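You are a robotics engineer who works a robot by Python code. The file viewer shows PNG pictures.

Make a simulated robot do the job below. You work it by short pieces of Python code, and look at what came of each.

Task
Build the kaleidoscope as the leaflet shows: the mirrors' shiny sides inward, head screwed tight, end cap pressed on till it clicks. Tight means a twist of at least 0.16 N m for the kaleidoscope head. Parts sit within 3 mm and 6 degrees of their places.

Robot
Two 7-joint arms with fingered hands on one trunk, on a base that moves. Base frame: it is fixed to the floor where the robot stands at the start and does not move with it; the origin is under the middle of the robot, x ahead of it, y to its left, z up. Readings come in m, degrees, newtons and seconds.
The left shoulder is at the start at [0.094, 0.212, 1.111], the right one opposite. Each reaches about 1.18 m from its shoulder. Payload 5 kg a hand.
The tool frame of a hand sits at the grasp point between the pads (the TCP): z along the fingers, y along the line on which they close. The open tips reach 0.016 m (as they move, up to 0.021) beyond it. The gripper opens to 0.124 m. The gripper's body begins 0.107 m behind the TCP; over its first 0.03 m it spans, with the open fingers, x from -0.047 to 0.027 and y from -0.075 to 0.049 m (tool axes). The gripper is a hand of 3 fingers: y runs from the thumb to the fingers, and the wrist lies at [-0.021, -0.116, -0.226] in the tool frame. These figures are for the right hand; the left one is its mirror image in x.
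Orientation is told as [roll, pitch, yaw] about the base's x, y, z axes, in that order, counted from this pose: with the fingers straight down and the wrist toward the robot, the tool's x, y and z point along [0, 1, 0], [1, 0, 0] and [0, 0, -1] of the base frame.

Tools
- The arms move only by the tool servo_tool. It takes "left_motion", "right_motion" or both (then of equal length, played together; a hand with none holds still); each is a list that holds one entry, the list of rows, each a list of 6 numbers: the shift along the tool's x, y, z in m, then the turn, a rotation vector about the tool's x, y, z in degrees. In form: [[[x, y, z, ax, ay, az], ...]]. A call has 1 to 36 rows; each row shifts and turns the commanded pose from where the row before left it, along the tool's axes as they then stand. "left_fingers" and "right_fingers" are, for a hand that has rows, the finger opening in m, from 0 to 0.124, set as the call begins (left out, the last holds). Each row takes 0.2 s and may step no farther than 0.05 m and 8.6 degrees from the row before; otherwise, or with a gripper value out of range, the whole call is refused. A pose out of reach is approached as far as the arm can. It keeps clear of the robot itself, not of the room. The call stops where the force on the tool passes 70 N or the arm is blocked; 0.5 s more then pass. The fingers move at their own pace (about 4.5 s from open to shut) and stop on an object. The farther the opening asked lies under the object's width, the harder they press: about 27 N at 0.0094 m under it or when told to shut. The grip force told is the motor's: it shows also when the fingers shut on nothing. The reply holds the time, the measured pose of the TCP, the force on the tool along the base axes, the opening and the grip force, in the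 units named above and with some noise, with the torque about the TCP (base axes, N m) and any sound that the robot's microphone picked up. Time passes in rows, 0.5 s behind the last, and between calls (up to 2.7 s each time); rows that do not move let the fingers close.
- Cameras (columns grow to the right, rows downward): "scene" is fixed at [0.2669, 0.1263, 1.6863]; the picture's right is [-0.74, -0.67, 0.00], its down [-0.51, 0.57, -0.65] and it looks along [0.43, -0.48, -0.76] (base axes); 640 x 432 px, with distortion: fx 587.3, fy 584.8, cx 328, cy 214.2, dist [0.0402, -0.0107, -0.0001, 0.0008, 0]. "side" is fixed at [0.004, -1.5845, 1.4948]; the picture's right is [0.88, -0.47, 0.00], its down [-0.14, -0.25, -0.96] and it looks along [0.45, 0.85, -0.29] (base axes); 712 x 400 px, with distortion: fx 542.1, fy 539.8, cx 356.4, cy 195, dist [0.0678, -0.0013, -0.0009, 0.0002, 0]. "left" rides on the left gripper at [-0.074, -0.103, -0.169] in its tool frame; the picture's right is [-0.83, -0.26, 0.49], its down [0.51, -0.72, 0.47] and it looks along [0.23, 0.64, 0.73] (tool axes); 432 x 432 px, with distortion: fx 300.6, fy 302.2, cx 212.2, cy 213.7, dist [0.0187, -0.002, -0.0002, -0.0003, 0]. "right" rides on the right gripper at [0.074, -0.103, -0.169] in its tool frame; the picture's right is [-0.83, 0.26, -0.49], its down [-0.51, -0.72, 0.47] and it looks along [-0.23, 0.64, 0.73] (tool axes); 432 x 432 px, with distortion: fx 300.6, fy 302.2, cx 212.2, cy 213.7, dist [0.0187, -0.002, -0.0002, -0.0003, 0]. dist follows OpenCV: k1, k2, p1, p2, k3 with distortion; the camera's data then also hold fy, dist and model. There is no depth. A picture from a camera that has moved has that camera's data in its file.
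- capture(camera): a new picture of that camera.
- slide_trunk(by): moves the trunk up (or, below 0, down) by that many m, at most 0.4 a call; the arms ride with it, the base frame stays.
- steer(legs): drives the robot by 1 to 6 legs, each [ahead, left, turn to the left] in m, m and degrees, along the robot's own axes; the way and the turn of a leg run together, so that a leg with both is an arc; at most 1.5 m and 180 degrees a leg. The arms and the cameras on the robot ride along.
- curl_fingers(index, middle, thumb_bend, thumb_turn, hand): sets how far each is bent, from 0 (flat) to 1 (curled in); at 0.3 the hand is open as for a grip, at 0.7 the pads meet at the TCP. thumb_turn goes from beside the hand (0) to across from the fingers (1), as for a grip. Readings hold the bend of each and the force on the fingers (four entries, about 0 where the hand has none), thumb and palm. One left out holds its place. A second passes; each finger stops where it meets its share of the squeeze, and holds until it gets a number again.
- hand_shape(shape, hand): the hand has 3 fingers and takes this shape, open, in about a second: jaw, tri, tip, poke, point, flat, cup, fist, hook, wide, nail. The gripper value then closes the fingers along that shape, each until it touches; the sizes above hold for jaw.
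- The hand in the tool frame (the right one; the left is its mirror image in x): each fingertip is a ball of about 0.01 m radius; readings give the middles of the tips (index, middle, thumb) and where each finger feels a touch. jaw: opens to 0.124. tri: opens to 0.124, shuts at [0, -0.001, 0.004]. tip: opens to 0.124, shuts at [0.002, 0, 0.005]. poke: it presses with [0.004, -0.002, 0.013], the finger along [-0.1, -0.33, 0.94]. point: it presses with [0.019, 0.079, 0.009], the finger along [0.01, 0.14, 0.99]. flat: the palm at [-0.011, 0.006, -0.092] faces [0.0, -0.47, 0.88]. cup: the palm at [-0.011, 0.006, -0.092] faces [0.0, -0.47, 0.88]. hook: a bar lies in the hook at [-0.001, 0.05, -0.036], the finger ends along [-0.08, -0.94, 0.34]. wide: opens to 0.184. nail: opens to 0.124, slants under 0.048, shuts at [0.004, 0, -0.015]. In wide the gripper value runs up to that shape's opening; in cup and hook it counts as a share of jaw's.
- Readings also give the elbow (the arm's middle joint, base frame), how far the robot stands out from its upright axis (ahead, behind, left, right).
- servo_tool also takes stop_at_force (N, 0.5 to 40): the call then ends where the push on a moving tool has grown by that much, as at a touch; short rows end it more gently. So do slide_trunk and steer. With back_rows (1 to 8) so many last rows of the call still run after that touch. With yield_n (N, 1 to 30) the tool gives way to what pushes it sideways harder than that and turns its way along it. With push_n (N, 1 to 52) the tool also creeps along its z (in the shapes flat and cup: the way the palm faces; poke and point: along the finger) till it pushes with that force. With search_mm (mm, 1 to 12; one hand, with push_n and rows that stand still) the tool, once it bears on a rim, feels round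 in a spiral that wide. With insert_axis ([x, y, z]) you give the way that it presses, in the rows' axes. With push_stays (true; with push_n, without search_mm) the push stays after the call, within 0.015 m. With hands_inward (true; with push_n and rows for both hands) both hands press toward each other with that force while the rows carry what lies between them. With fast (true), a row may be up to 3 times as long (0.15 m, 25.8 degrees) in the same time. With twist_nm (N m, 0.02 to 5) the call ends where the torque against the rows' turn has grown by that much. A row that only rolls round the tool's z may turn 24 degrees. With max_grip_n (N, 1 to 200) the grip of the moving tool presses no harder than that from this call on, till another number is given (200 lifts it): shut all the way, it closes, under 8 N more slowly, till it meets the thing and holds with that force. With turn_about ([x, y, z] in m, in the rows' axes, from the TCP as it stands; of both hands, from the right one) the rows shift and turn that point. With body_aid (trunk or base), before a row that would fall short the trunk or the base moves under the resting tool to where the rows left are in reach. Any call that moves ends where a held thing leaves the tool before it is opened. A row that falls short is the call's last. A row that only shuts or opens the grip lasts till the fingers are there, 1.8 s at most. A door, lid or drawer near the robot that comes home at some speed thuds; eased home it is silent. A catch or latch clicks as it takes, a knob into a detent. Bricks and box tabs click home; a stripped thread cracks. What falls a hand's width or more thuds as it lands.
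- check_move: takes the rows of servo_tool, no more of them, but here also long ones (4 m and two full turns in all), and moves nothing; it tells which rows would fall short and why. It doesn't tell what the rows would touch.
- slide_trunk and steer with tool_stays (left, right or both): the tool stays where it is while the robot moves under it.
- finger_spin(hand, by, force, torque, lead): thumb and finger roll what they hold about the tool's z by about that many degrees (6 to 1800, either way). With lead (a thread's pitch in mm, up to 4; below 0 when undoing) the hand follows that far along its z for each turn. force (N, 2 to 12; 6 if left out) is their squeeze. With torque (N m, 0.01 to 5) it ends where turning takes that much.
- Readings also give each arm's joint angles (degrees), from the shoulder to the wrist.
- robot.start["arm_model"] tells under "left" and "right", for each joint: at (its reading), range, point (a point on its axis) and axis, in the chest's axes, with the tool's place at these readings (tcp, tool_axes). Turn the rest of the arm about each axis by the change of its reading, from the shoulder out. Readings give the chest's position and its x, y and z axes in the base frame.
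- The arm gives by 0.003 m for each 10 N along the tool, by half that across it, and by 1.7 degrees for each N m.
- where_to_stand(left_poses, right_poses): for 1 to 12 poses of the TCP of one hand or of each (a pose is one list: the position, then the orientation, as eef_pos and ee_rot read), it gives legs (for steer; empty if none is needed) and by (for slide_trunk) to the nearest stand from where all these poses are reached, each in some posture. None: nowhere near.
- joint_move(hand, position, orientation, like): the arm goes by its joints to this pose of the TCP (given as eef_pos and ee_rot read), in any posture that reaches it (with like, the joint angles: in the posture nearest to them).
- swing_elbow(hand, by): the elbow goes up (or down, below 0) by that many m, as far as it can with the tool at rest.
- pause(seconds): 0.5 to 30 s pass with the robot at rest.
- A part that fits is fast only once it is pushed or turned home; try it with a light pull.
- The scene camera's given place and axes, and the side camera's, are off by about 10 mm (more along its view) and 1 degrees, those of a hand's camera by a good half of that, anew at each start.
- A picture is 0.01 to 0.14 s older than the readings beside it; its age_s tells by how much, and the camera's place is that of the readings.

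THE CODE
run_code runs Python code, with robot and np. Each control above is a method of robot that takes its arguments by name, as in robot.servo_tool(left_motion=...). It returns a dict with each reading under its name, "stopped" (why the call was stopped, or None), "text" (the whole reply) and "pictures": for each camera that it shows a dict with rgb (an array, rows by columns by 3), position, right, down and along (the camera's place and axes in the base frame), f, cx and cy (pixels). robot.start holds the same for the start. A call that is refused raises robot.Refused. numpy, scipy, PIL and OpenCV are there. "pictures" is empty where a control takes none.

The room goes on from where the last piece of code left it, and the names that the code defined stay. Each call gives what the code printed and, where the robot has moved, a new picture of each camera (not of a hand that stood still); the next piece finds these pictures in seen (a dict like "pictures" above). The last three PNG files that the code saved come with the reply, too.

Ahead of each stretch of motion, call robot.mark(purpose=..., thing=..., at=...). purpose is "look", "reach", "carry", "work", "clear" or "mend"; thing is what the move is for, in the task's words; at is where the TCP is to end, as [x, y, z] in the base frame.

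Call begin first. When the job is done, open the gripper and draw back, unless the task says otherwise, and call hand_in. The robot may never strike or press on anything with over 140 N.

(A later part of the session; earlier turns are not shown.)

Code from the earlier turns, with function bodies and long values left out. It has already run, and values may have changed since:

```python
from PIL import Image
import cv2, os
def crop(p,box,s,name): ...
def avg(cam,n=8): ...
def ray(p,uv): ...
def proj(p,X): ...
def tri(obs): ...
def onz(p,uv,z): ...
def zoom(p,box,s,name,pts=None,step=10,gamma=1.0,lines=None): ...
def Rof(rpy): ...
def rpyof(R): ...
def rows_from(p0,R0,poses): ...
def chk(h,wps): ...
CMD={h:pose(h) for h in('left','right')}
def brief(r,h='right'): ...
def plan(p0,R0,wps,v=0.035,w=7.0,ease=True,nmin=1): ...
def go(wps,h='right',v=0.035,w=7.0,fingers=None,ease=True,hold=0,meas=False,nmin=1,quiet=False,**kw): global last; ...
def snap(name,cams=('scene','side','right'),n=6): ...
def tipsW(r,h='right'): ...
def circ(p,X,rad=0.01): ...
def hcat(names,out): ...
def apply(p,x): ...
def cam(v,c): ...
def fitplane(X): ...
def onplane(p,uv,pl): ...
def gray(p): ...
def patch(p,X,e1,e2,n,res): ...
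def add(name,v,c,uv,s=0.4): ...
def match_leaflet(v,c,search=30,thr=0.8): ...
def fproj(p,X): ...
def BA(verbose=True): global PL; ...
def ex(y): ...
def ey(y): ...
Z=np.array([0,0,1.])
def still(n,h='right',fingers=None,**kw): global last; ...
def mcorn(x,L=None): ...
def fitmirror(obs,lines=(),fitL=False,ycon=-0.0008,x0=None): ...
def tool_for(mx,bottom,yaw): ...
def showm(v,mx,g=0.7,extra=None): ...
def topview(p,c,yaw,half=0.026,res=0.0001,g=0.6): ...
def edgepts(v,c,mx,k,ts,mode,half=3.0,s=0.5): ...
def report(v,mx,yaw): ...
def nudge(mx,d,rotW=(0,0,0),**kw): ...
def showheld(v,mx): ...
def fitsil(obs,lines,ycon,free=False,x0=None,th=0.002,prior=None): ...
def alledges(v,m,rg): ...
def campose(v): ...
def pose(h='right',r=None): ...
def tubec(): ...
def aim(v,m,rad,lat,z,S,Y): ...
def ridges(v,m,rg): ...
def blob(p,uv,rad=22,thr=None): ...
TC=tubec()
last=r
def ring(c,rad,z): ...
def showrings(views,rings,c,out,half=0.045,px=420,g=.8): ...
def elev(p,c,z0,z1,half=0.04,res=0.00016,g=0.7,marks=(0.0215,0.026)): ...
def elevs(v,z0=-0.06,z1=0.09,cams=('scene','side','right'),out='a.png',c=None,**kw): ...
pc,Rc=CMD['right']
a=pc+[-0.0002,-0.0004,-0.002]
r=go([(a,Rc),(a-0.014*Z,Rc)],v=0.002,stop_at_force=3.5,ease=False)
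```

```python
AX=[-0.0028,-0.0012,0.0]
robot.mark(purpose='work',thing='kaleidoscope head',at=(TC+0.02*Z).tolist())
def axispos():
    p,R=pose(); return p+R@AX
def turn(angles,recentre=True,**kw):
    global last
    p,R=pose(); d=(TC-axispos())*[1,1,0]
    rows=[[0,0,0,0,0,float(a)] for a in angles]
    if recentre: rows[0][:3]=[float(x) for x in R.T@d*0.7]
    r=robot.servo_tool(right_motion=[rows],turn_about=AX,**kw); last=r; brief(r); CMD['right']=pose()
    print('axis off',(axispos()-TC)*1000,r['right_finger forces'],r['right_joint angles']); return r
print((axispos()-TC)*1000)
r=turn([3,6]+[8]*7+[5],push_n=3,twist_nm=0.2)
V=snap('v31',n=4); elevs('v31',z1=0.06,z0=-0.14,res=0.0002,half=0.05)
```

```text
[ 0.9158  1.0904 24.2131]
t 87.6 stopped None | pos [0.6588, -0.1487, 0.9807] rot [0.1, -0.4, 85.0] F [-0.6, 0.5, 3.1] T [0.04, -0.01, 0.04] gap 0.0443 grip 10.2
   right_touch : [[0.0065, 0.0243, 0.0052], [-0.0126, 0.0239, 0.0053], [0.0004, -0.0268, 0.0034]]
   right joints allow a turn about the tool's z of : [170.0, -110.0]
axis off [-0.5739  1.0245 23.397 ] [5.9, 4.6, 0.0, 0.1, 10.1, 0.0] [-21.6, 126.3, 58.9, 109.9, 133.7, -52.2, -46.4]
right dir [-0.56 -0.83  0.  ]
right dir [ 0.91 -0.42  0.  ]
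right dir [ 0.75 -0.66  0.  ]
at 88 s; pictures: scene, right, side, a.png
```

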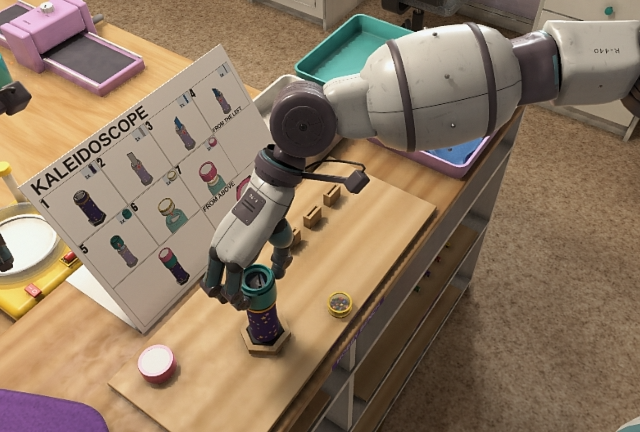

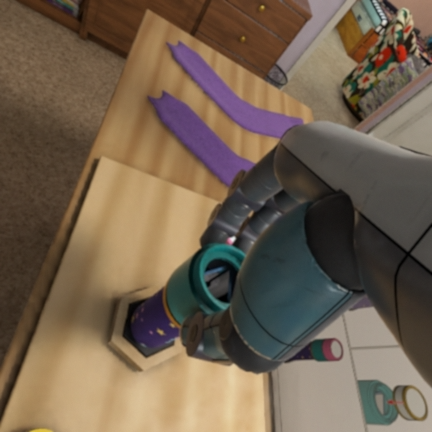

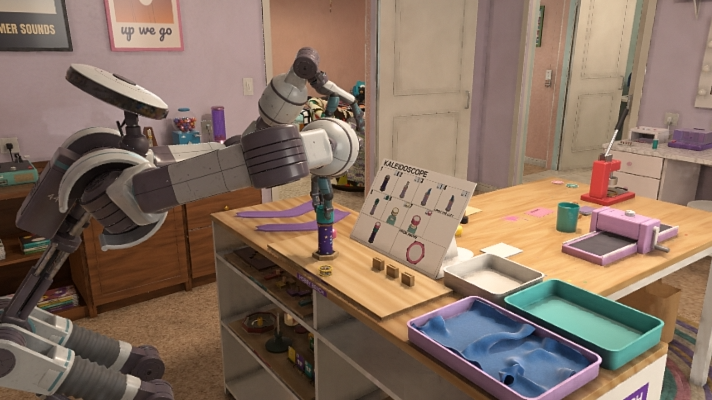

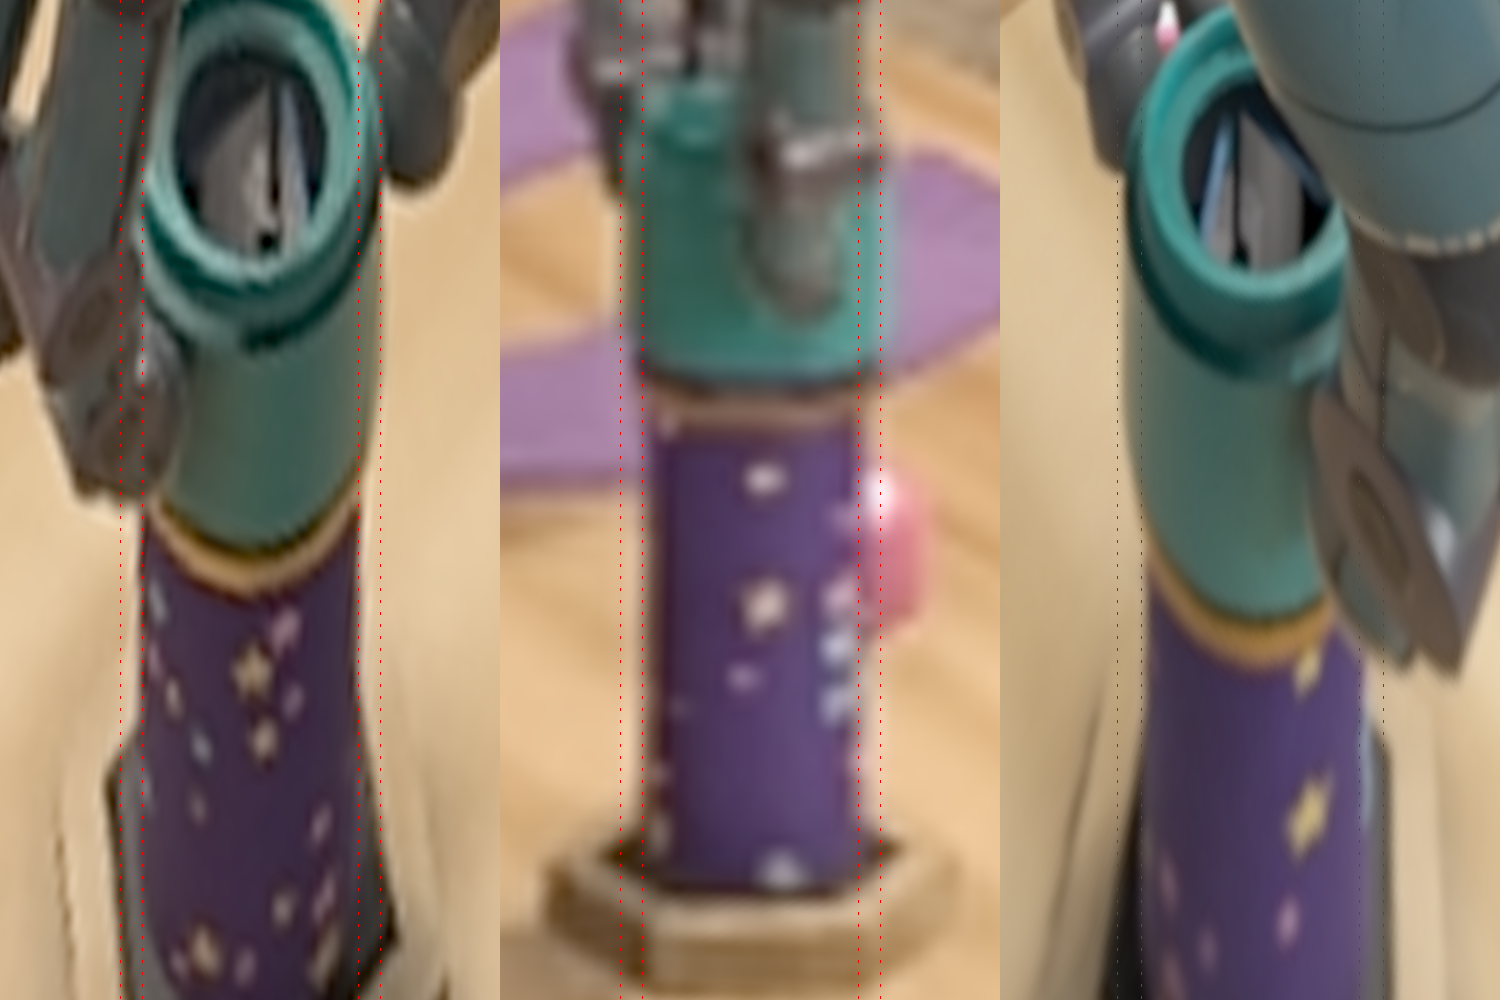

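```python
r=turn([4]+[8]*17+[5],recentre=False,push_n=3,twist_nm=0.2)
V=snap('v32',n=4); elevs('v32',z1=0.06,z0=-0.14,res=0.0002,half=0.05)
```

```text
t 91.9 stopped None | pos [0.6666, -0.1512, 0.9808] rot [0.3, 0.1, -60.4] F [1.4, 0.1, 2.8] T [0.0, 0.01, 0.04] gap 0.0443 grip 10.0
   right_touch : [[0.0062, 0.0235, 0.0055], [-0.0129, 0.0239, 0.0052], [-0.0001, -0.0277, 0.004]]
   right joints allow a turn about the tool's z of : [20.0, -260.0]
axis off [ 1.514  -0.3757 23.4977] [6.0, 4.1, 0.0, 0.0, 10.4, 0.0] [-14.9, 147.8, 55.7, 119.5, 89.3, -92.9, 137.0]
right dir [-0.56 -0.83  0.  ]
right dir [ 0.91 -0.42  0.  ]
right dir [-0.99  0.14  0.  ]
at 92 s; pictures: scene, right, side, a.png
```

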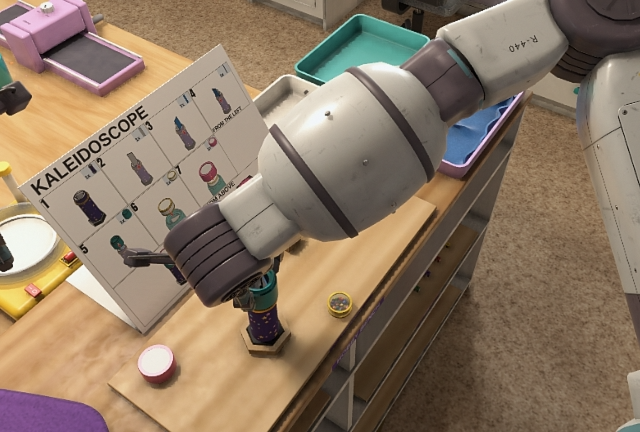

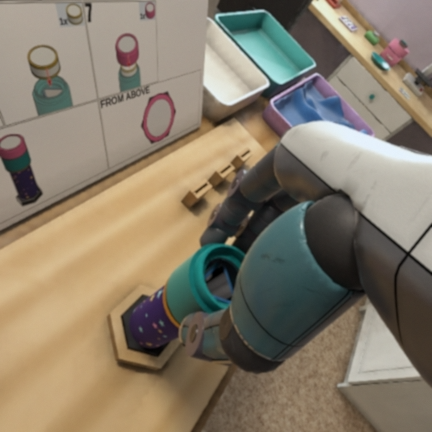

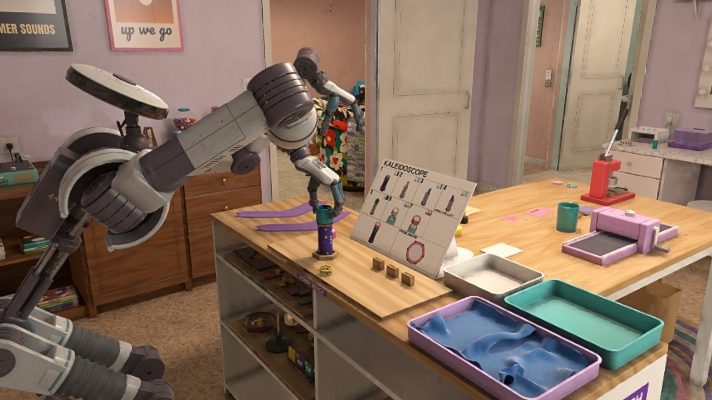

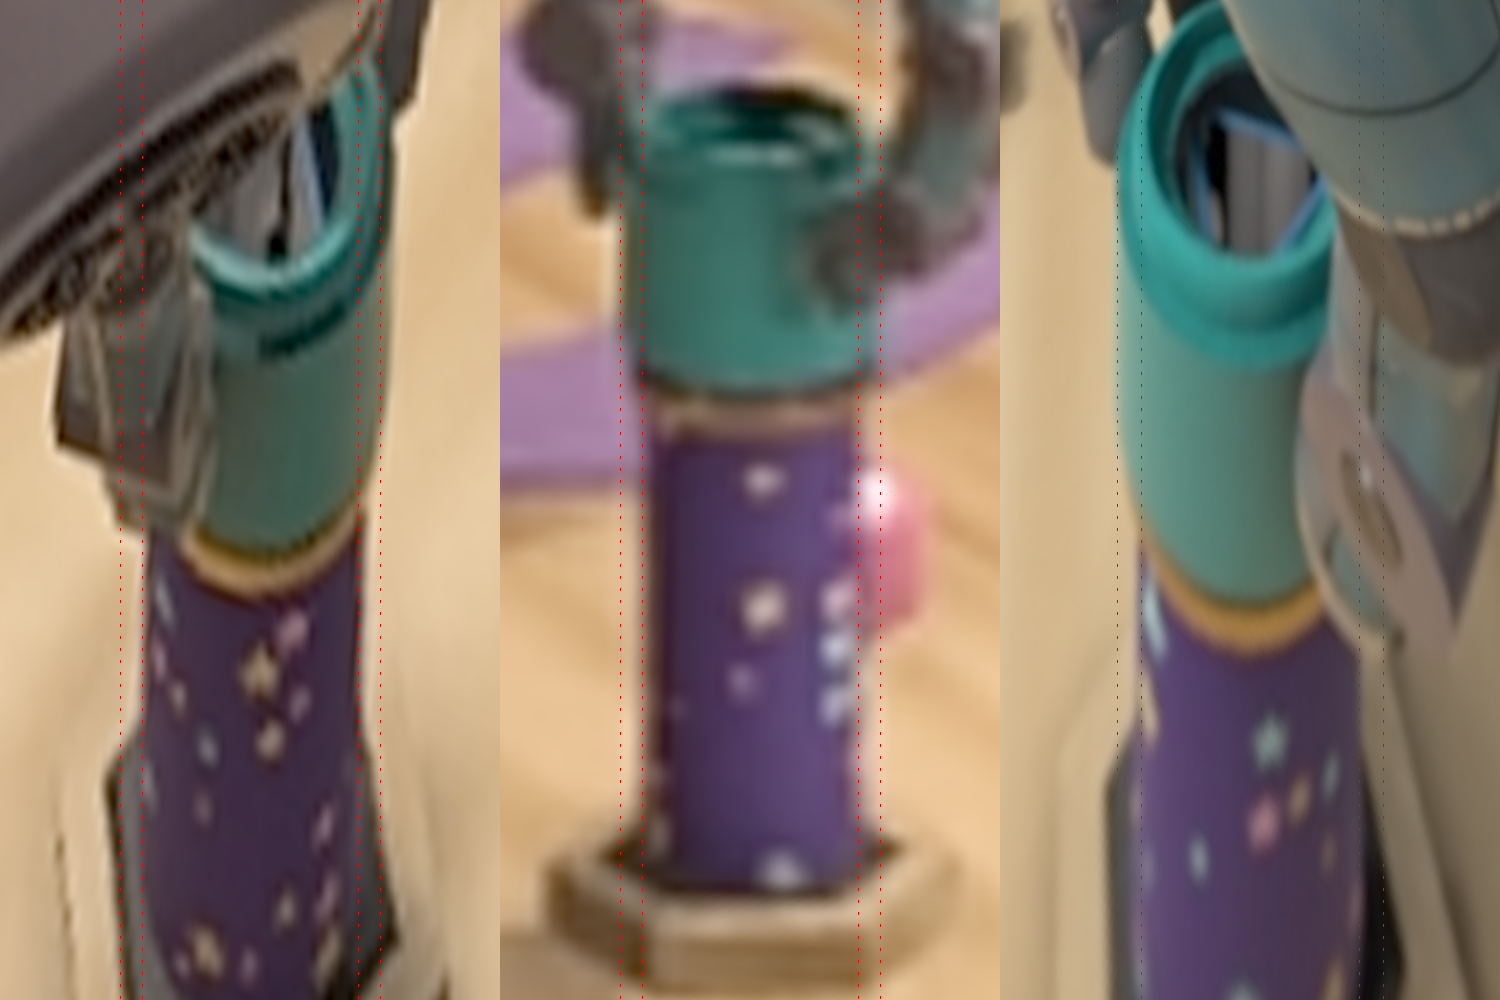

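```python
AX=[-0.0038,-0.0012,0.0]; TCr=np.array([0.6630,-0.1505,TC[2]])
p,R=pose(); d=(TCr-axispos())*[1,1,0]; print(d)
rows=[[0.]*6,[0.]*6,list(R.T@d)+[0,0,-3.]]+[[0,0,0,0,0,-a] for a in [10,17,20,20,20,20,20,20,18,14,8]]+[[0.]*6]
rows=[[float(x) for x in q] for q in rows]
r=robot.servo_tool(right_motion=[rows],right_fingers=0.074,turn_about=AX); last=r; brief(r); CMD['right']=pose()
print((axispos()-TCr)*1000,r['right_finger forces'])
V=snap('v33',n=4); elevs('v33',z1=0.06,z0=-0.1,res=0.0002,half=0.05)
```

```text
[ 0.0003  0.0015 -0.    ]
t 96.8 stopped None | pos [0.6574, -0.1516, 0.9779] rot [0.1, -0.6, 130.0] F [1.1, -0.1, -0.7] T [-0.01, 0.0, -0.01] gap 0.0743 grip 0.0
   right joints allow a turn about the tool's z of : [220.0, -70.0]
[-1.9178  0.4234 20.5911] [0.0, 0.0, 0.0, 0.1, 0.0, 0.1]
right dir [-0.56 -0.83  0.  ]
right dir [ 0.91 -0.42  0.  ]
right dir [1.   0.04 0.  ]
at 97 s; pictures: scene, right, side, a.png
```

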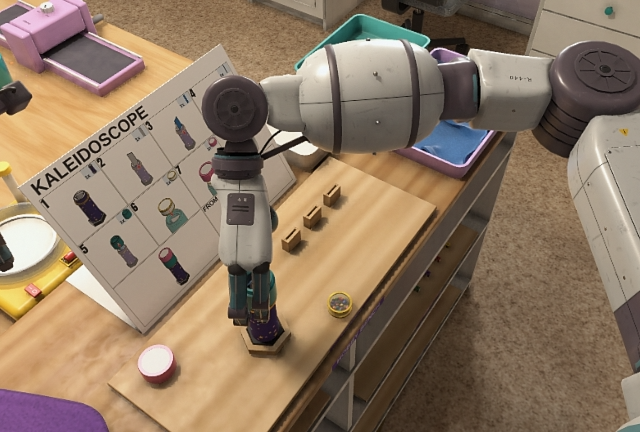

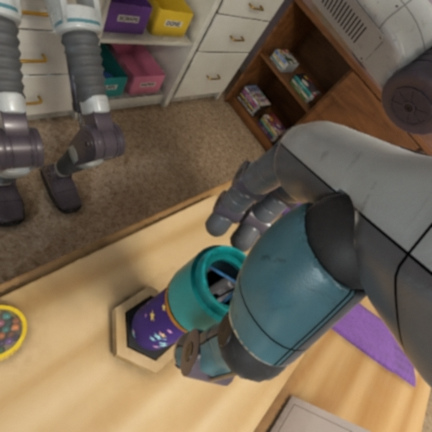

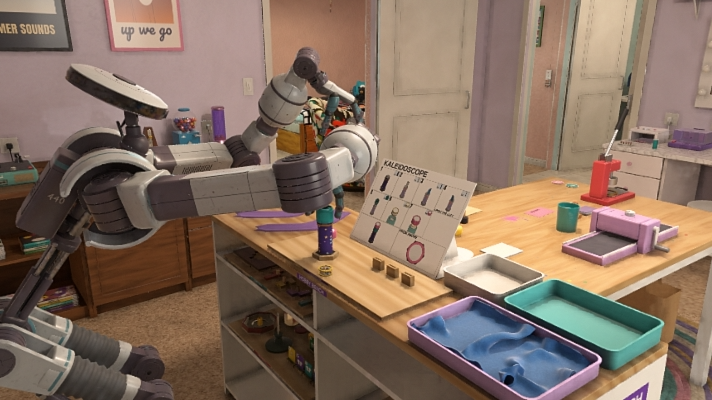

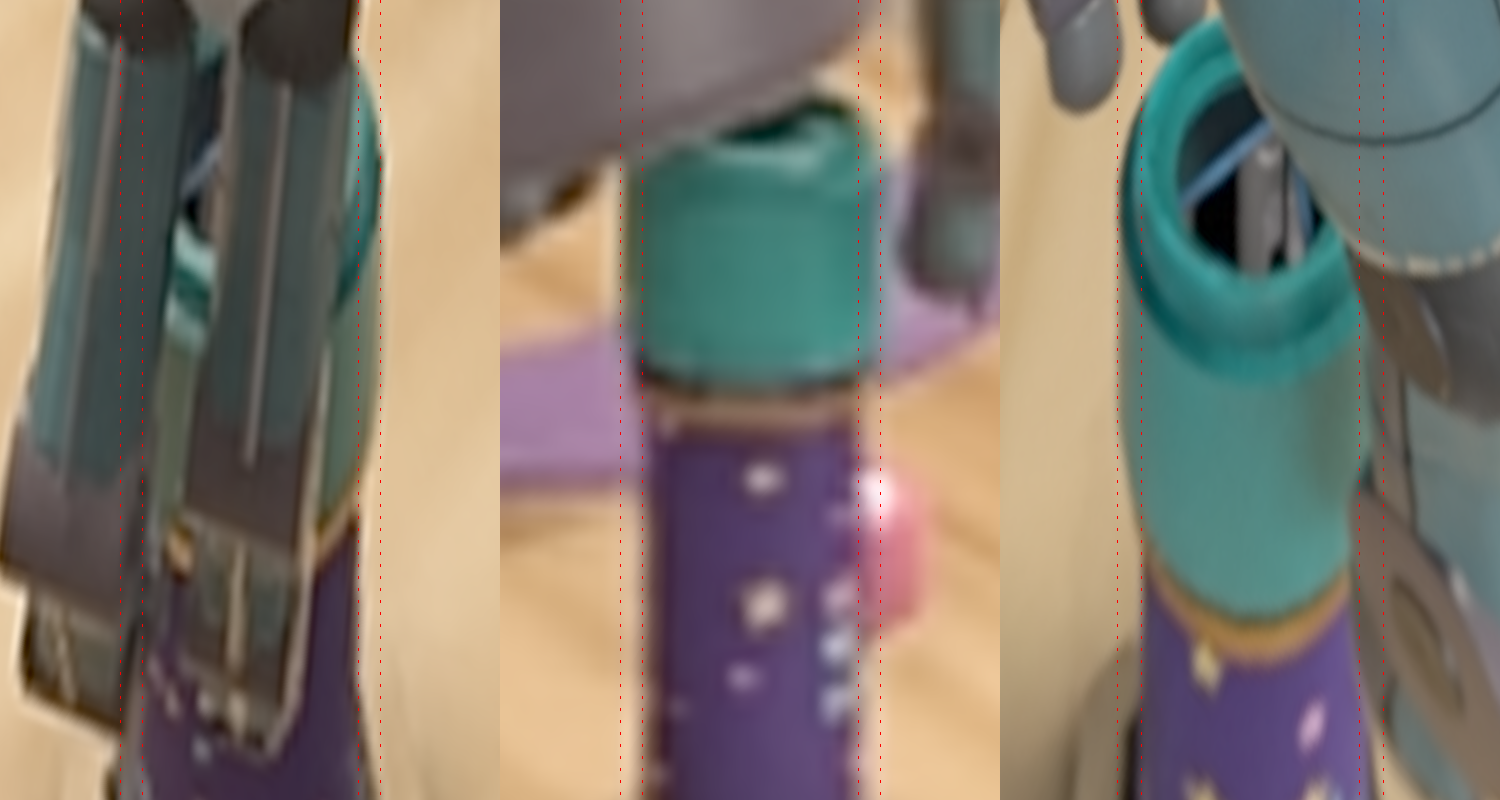

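```python
p,R=pose(); d=np.array([0.0008,-0.0004,0.0005])
r=robot.servo_tool(right_motion=[[[float(x) for x in R.T@d]+[0.,0,0]]+[[0.]*6]*5],right_fingers=0.0,max_grip_n=10); last=r; brief(r); print(r['right_finger forces'],(axispos()-TCr)*1000)
if r['right_finger forces'][4]<6: r=still(2)
r=turn([3]+[5]*35,recentre=False,push_n=3,twist_nm=0.2)
V=snap('v34',n=4); elevs('v34',z1=0.06,z0=-0.14,res=0.0002,half=0.05)
```

```text
t 98.4 stopped None | pos [0.658, -0.1531, 0.9787] rot [0.2, -0.4, 129.9] F [-0.4, -0.7, 0.1] T [0.0, 0.0, 0.01] gap 0.046 grip 9.7
   left_mean force : [0.14, 0.05, 0.12]
   right_mean force : [-0.08, -0.04, -0.01]
   right_touch : [[0.0057, 0.0222, 0.0055], [-0.0145, 0.0232, 0.0054], [-0.0013, -0.0282, 0.0038]]
   right joints allow a turn about the tool's z of : [220.0, -70.0]
[2.2, 1.0, 0.0, 0.1, 2.9, 0.0] [-1.3151 -1.083  21.3887]
t 99.1 stopped None | pos [0.6582, -0.1532, 0.9783] rot [0.1, -0.4, 129.9] F [-0.5, -0.3, -0.9] T [-0.03, -0.05, 0.01] gap 0.0452 grip 10.2
   left_mean force : [-0.03, -0.04, -0.2]
   right_mean force : [0.05, -0.28, 0.18]
   right_touch : [[0.0059, 0.0235, 0.005], [-0.0152, 0.0236, 0.0058], [-0.0012, -0.028, 0.0044]]
   right joints allow a turn about the tool's z of : [220.0, -70.0]
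[[0.0079, 0.0305, 0.0054], [-0.0161, 0.0323, 0.0048], [0.0008, -0.0358, 0.0038]] [6.0, 3.8, 0.0, 0.0, 9.6, 0.1]
t 106.7 stopped None | pos [0.6656, -0.1482, 0.9773] rot [0.3, -0.1, -48.2] F [1.2, 0.3, 3.3] T [-0.04, 0.0, 0.02] gap 0.0448 grip 9.8
   right_touch : [[0.0061, 0.0227, 0.0048], [-0.0138, 0.0248, 0.0052], [-0.0019, -0.0266, 0.0031]]
   right joints allow a turn about the tool's z of : [40.0, -240.0]
axis off [-0.0913  1.3257 19.9883] [5.8, 4.8, 0.1, 0.1, 10.2, 0.1] [-12.7, 146.2, 53.5, 122.7, 84.1, -86.3, 128.3]
right dir [-0.56 -0.83  0.  ]
right dir [ 0.91 -0.42  0.  ]
right dir [-1.   -0.08  0.  ]
at 107 s; pictures: scene, right, side, a.png
```

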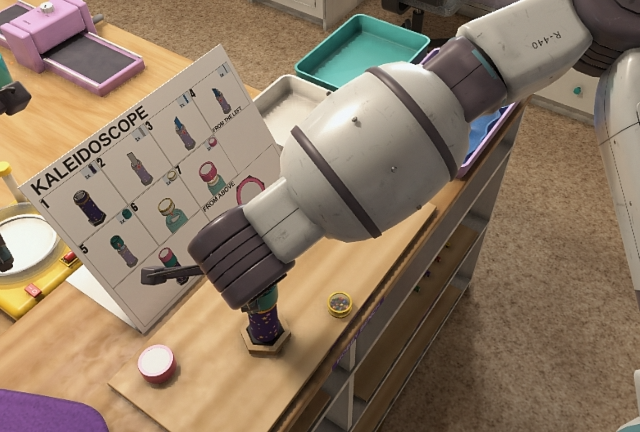

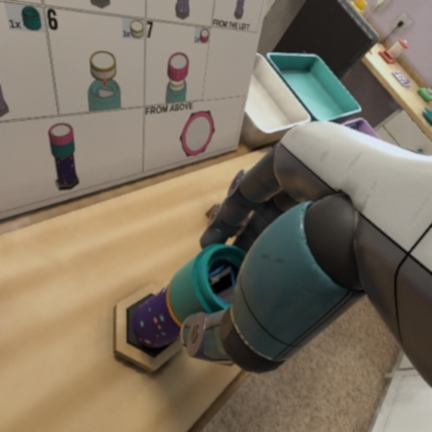

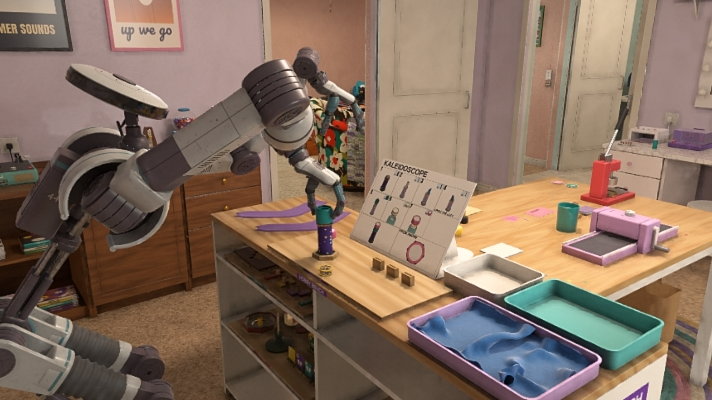

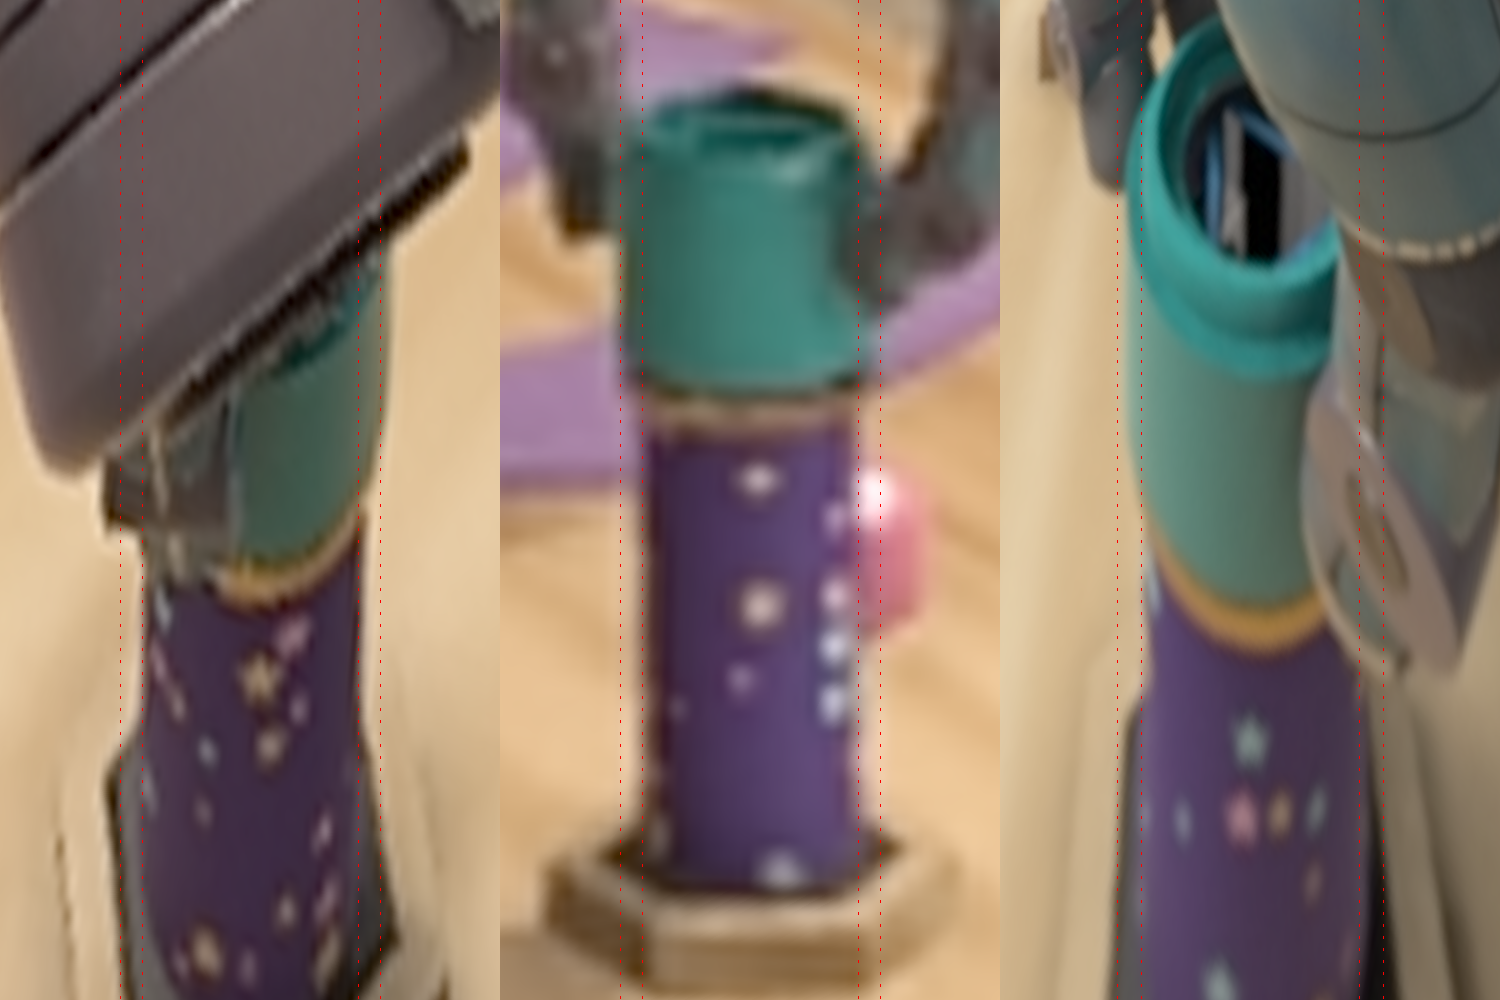

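```python
r=turn([4,5,5,5,4],recentre=False,push_n=3,twist_nm=0.2)
```

```text
t 108.1 stopped None | pos [0.666, -0.1499, 0.9772] rot [0.4, 0.2, -70.8] F [2.2, -0.5, 2.1] T [-0.05, 0.01, 0.05] gap 0.0448 grip 9.9
   right_touch : [[0.006, 0.0226, 0.0048], [-0.0144, 0.0241, 0.0053], [-0.0022, -0.0271, 0.0034]]
   right joints allow a turn about the tool's z of : [10.0, -270.0]
axis off [-0.0419  1.1476 19.888 ] [5.7, 4.6, 0.1, 0.1, 10.2, 0.0] [-20.0, 147.9, 60.7, 116.4, 92.0, -100.4, 145.3]
at 108 s; pictures: scene, right, side
```

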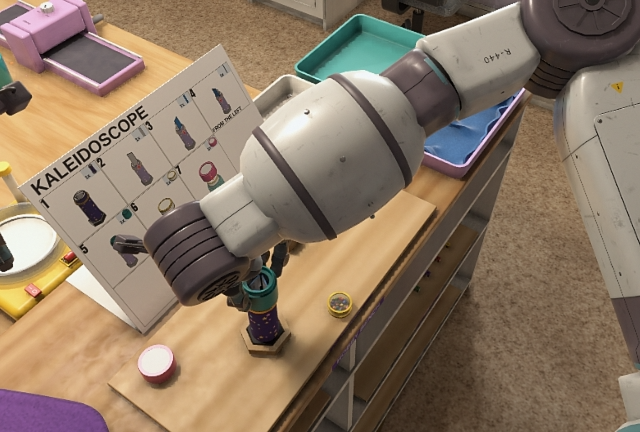

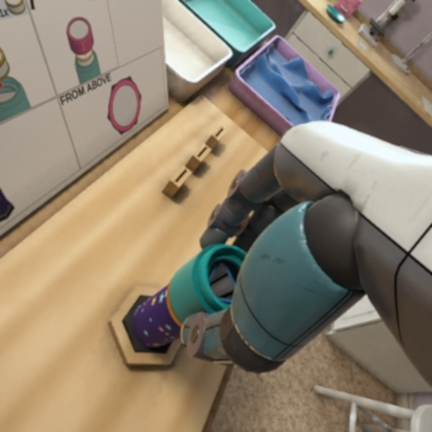

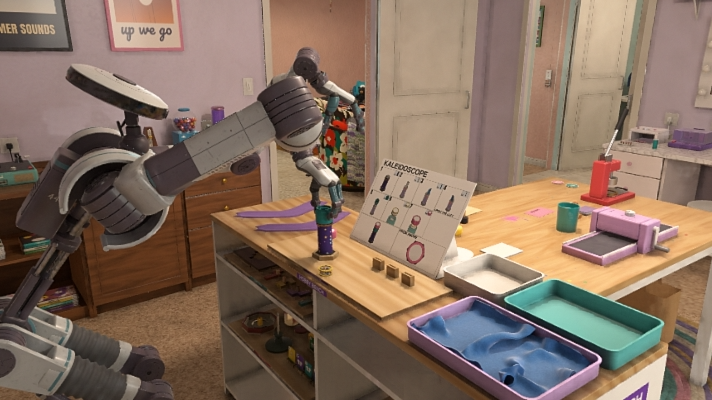

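```python
rows=[[0.]*6,[0.]*6]+[[0,0,0,0,0,-float(a)] for a in [3,10,17,20,20,20,20,20,20,17,10,3]]
r=robot.servo_tool(right_motion=[rows],right_fingers=0.070,turn_about=AX); last=r; brief(r); CMD['right']=pose()
off=(axispos()-TC-[0.0003,0.0005,0])*[1,1,0]; print(off*1000,r['right_finger forces'])
V=snap('v35',n=4); elevs('v35',z1=0.06,z0=-0.1,res=0.0002,half=0.05)
p,R=pose(); d=-0.5*off
r=robot.servo_tool(right_motion=[[[float(x) for x in R.T@d]+[0.,0,0]]+[[0.]*6]*6],right_fingers=0.0,max_grip_n=10); last=r; brief(r); print(r['right_finger forces'],(axispos()-TC)*1000)
```

```text
t 112.7 stopped None | pos [0.6579, -0.1481, 0.9772] rot [-0.1, -0.4, 108.9] F [-0.1, -0.2, -0.2] T [0.0, 0.0, 0.0] gap 0.0681 grip 0.1
   right joints allow a turn about the tool's z of : [200.0, -90.0]
[-0.4748  2.6595  0.    ] [0.1, 0.1, 0.1, 0.0, 0.0, 0.1]
right dir [-0.56 -0.83  0.  ]
right dir [ 0.91 -0.42  0.  ]
right dir [ 0.95 -0.31  0.  ]
t 114.4 stopped None | pos [0.6571, -0.1504, 0.9766] rot [0.0, -0.3, 108.9] F [-0.9, -0.9, 0.0] T [0.01, 0.06, 0.02] gap 0.0452 grip 9.6
   left_mean force : [0.0, -0.18, -0.11]
   right_mean force : [0.05, 0.2, -0.07]
   right_touch : [[0.0064, 0.0241, 0.0048], [-0.0141, 0.0251, 0.0051], [-0.0004, -0.0257, 0.0028]]
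   right joints allow a turn about the tool's z of : [200.0, -90.0]
[5.7, 4.0, 0.1, 0.0, 9.0, 0.1] [-0.9749  0.8595 19.304 ]
at 114 s; pictures: scene, right, side, a.png
```

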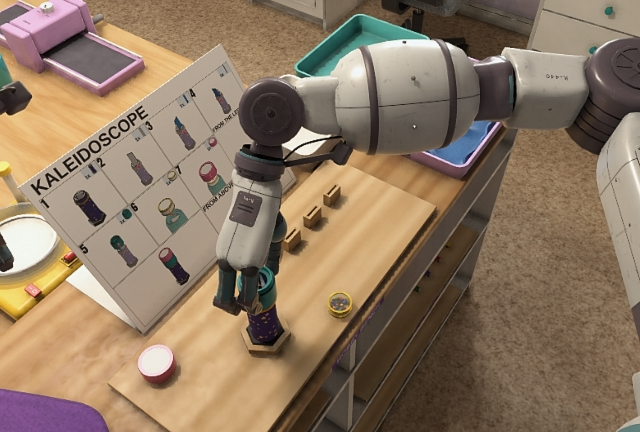

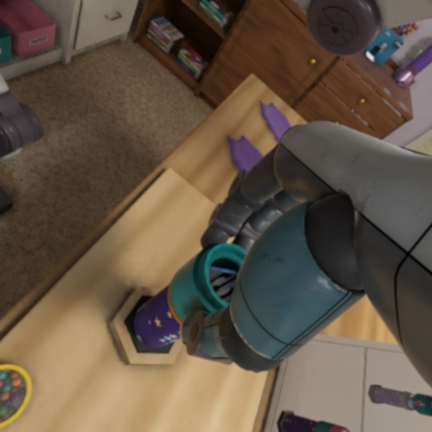

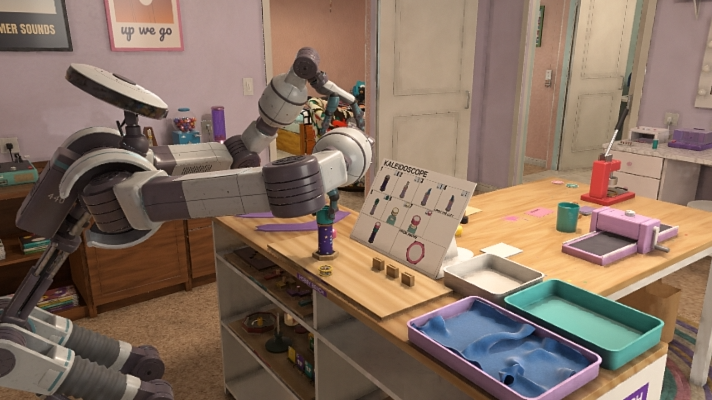

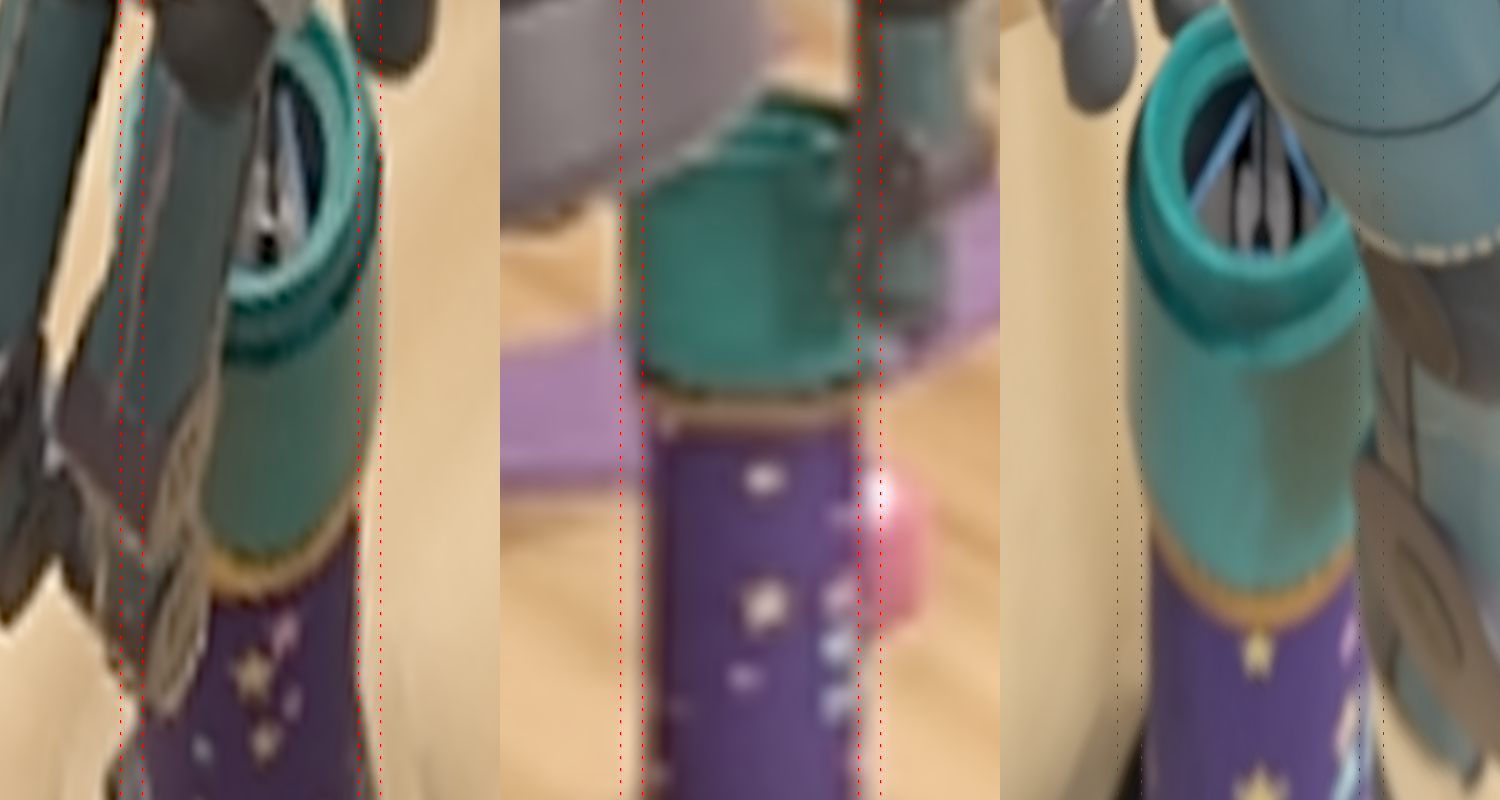

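```python
AX=[-0.0038,-0.0002,0.0]
r=turn([3]+[4.5]*35,recentre=False,push_n=3,twist_nm=0.2)
V=snap('v36',n=4); elevs('v36',z1=0.06,z0=-0.14,res=0.0002,half=0.05)
```

```text
t 122.0 stopped None | pos [0.6651, -0.148, 0.9765] rot [0.3, 0.0, -51.5] F [0.1, 0.4, 3.1] T [-0.01, -0.02, 0.04] gap 0.044 grip 9.9
   right_touch : [[0.006, 0.0227, 0.005], [-0.0141, 0.0245, 0.0048], [-0.0025, -0.0271, 0.0035]]
   right joints allow a turn about the tool's z of : [30.0, -250.0]
axis off [-0.057   0.9549 19.1904] [6.2, 4.1, 0.0, 0.0, 10.1, 0.0] [-14.2, 146.3, 54.8, 122.1, 85.0, -88.7, 130.9]
right dir [-0.56 -0.83  0.  ]
right dir [ 0.91 -0.42  0.  ]
right dir [-1.   -0.03  0.  ]
at 122 s; pictures: scene, right, side, a.png
```

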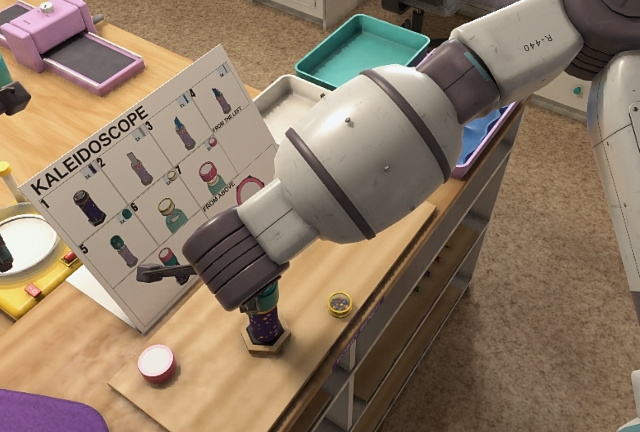

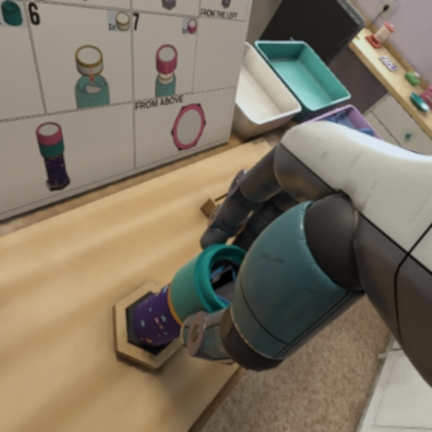

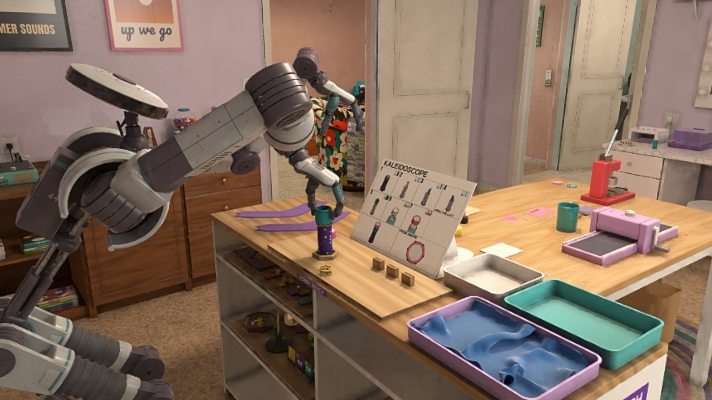

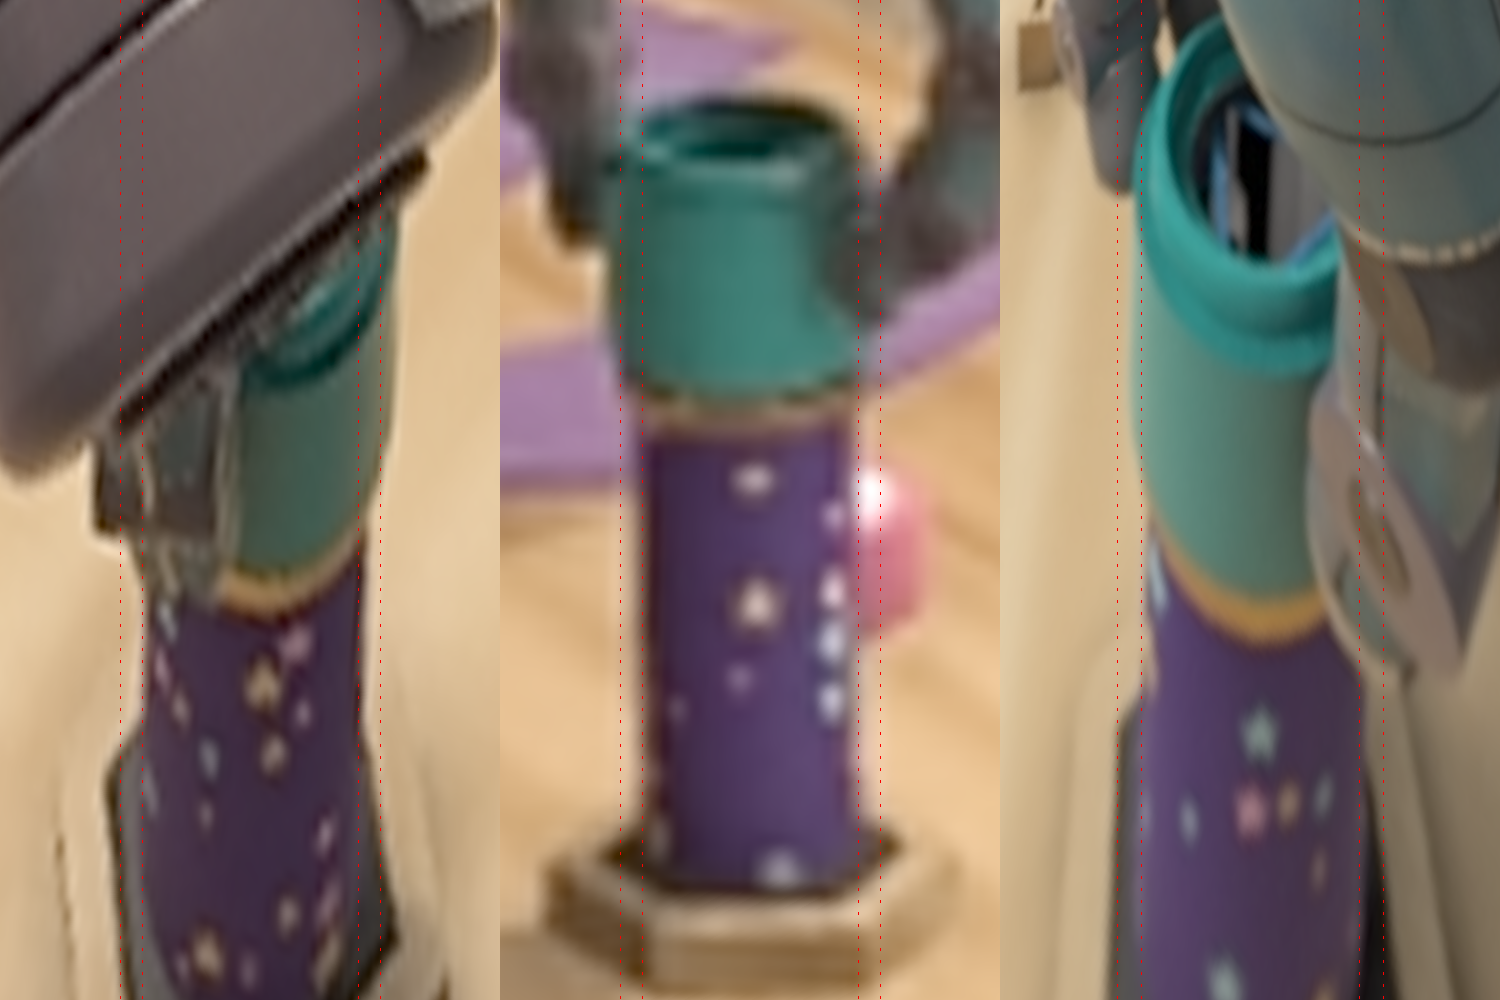

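```python
rows=[[0.]*6,[0.]*6]+[[0,0,0,0,0,-float(a)] for a in [3,10,17,20,20,20,20,20,17,10,3]]
r=robot.servo_tool(right_motion=[rows],right_fingers=0.070,turn_about=AX); last=r; brief(r); CMD['right']=pose()
off=(axispos()-TC-[0.0008,0.0005,0])*[1,1,0]; print(off*1000,r['right_finger forces'])
V=snap('v37',n=4)
p,R=pose(); d=np.array([0.0012,0,0])-0.3*off
r=robot.servo_tool(right_motion=[[[float(x) for x in R.T@d]+[0.,0,0]]+[[0.]*6]*6],right_fingers=0.0,max_grip_n=10); last=r; brief(r); print(r['right_finger forces'],(axispos()-TC)*1000)
r=turn([3]+[4]*35,recentre=False,push_n=3,twist_nm=0.2)
V=snap('v38',n=4); elevs('v38',z1=0.06,z0=-0.14,res=0.0002,half=0.05)
Image.fromarray(np.hstack([elev(cam(v,'side'),TC,-0.05,0.05,half=0.032,res=0.0002) for v in('v30','v33','v35','v37','v38')])).save('b.png')
```

```text
t 126.3 stopped None | pos [0.6578, -0.1524, 0.9739] rot [0.0, -0.1, 108.2] F [-0.2, 1.1, 0.9] T [-0.03, -0.04, 0.0] gap 0.0692 grip 0.1
   right joints allow a turn about the tool's z of : [200.0, -90.0]
[-1.3863 -0.7392  0.    ] [0.0, 0.0, 0.1, 0.0, 0.0, 0.0]
t 128.0 stopped None | pos [0.661, -0.152, 0.9742] rot [0.0, 0.0, 108.2] F [-0.2, -0.3, 0.1] T [0.0, -0.03, 0.02] gap 0.0469 grip 10.0
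   left_mean force : [-0.08, 0.13, 0.09]
   right_mean force : [-0.01, 0.26, 0.31]
   right_touch : [[0.0066, 0.0243, 0.0049], [-0.0139, 0.0247, 0.0041], [-0.0009, -0.0265, 0.0028]]
   right joints allow a turn about the tool's z of : [200.0, -90.0]
[5.4, 3.5, 0.0, 0.1, 8.4, 0.0] [ 2.6137  0.1608 16.9103]
t 135.6 stopped None | pos [0.6653, -0.1471, 0.9737] rot [0.2, 0.3, -34.4] F [-0.7, 0.9, 3.0] T [0.01, 0.01, 0.06] gap 0.0448 grip 10.0
   right_touch : [[0.0067, 0.0245, 0.0055], [-0.0123, 0.0243, 0.0048], [0.0, -0.0277, 0.0048]]
   right joints allow a turn about the tool's z of : [50.0, -230.0]
axis off [ 0.9294  1.0415 16.3981] [5.6, 4.2, 0.1, 0.1, 9.9, 0.0] [-13.2, 142.0, 54.0, 125.6, 78.0, -80.9, 116.9]
right dir [-0.56 -0.83  0.  ]
right dir [ 0.91 -0.42  0.  ]
right dir [-0.95 -0.3   0.  ]
right dir [ 0.91 -0.42  0.  ]
right dir [ 0.91 -0.42  0.  ]
right dir [ 0.91 -0.42  0.  ]
right dir [ 0.91 -0.42  0.  ]
right dir [ 0.91 -0.42  0.  ]
at 136 s; pictures: scene, right, side, a.png, b.png
```

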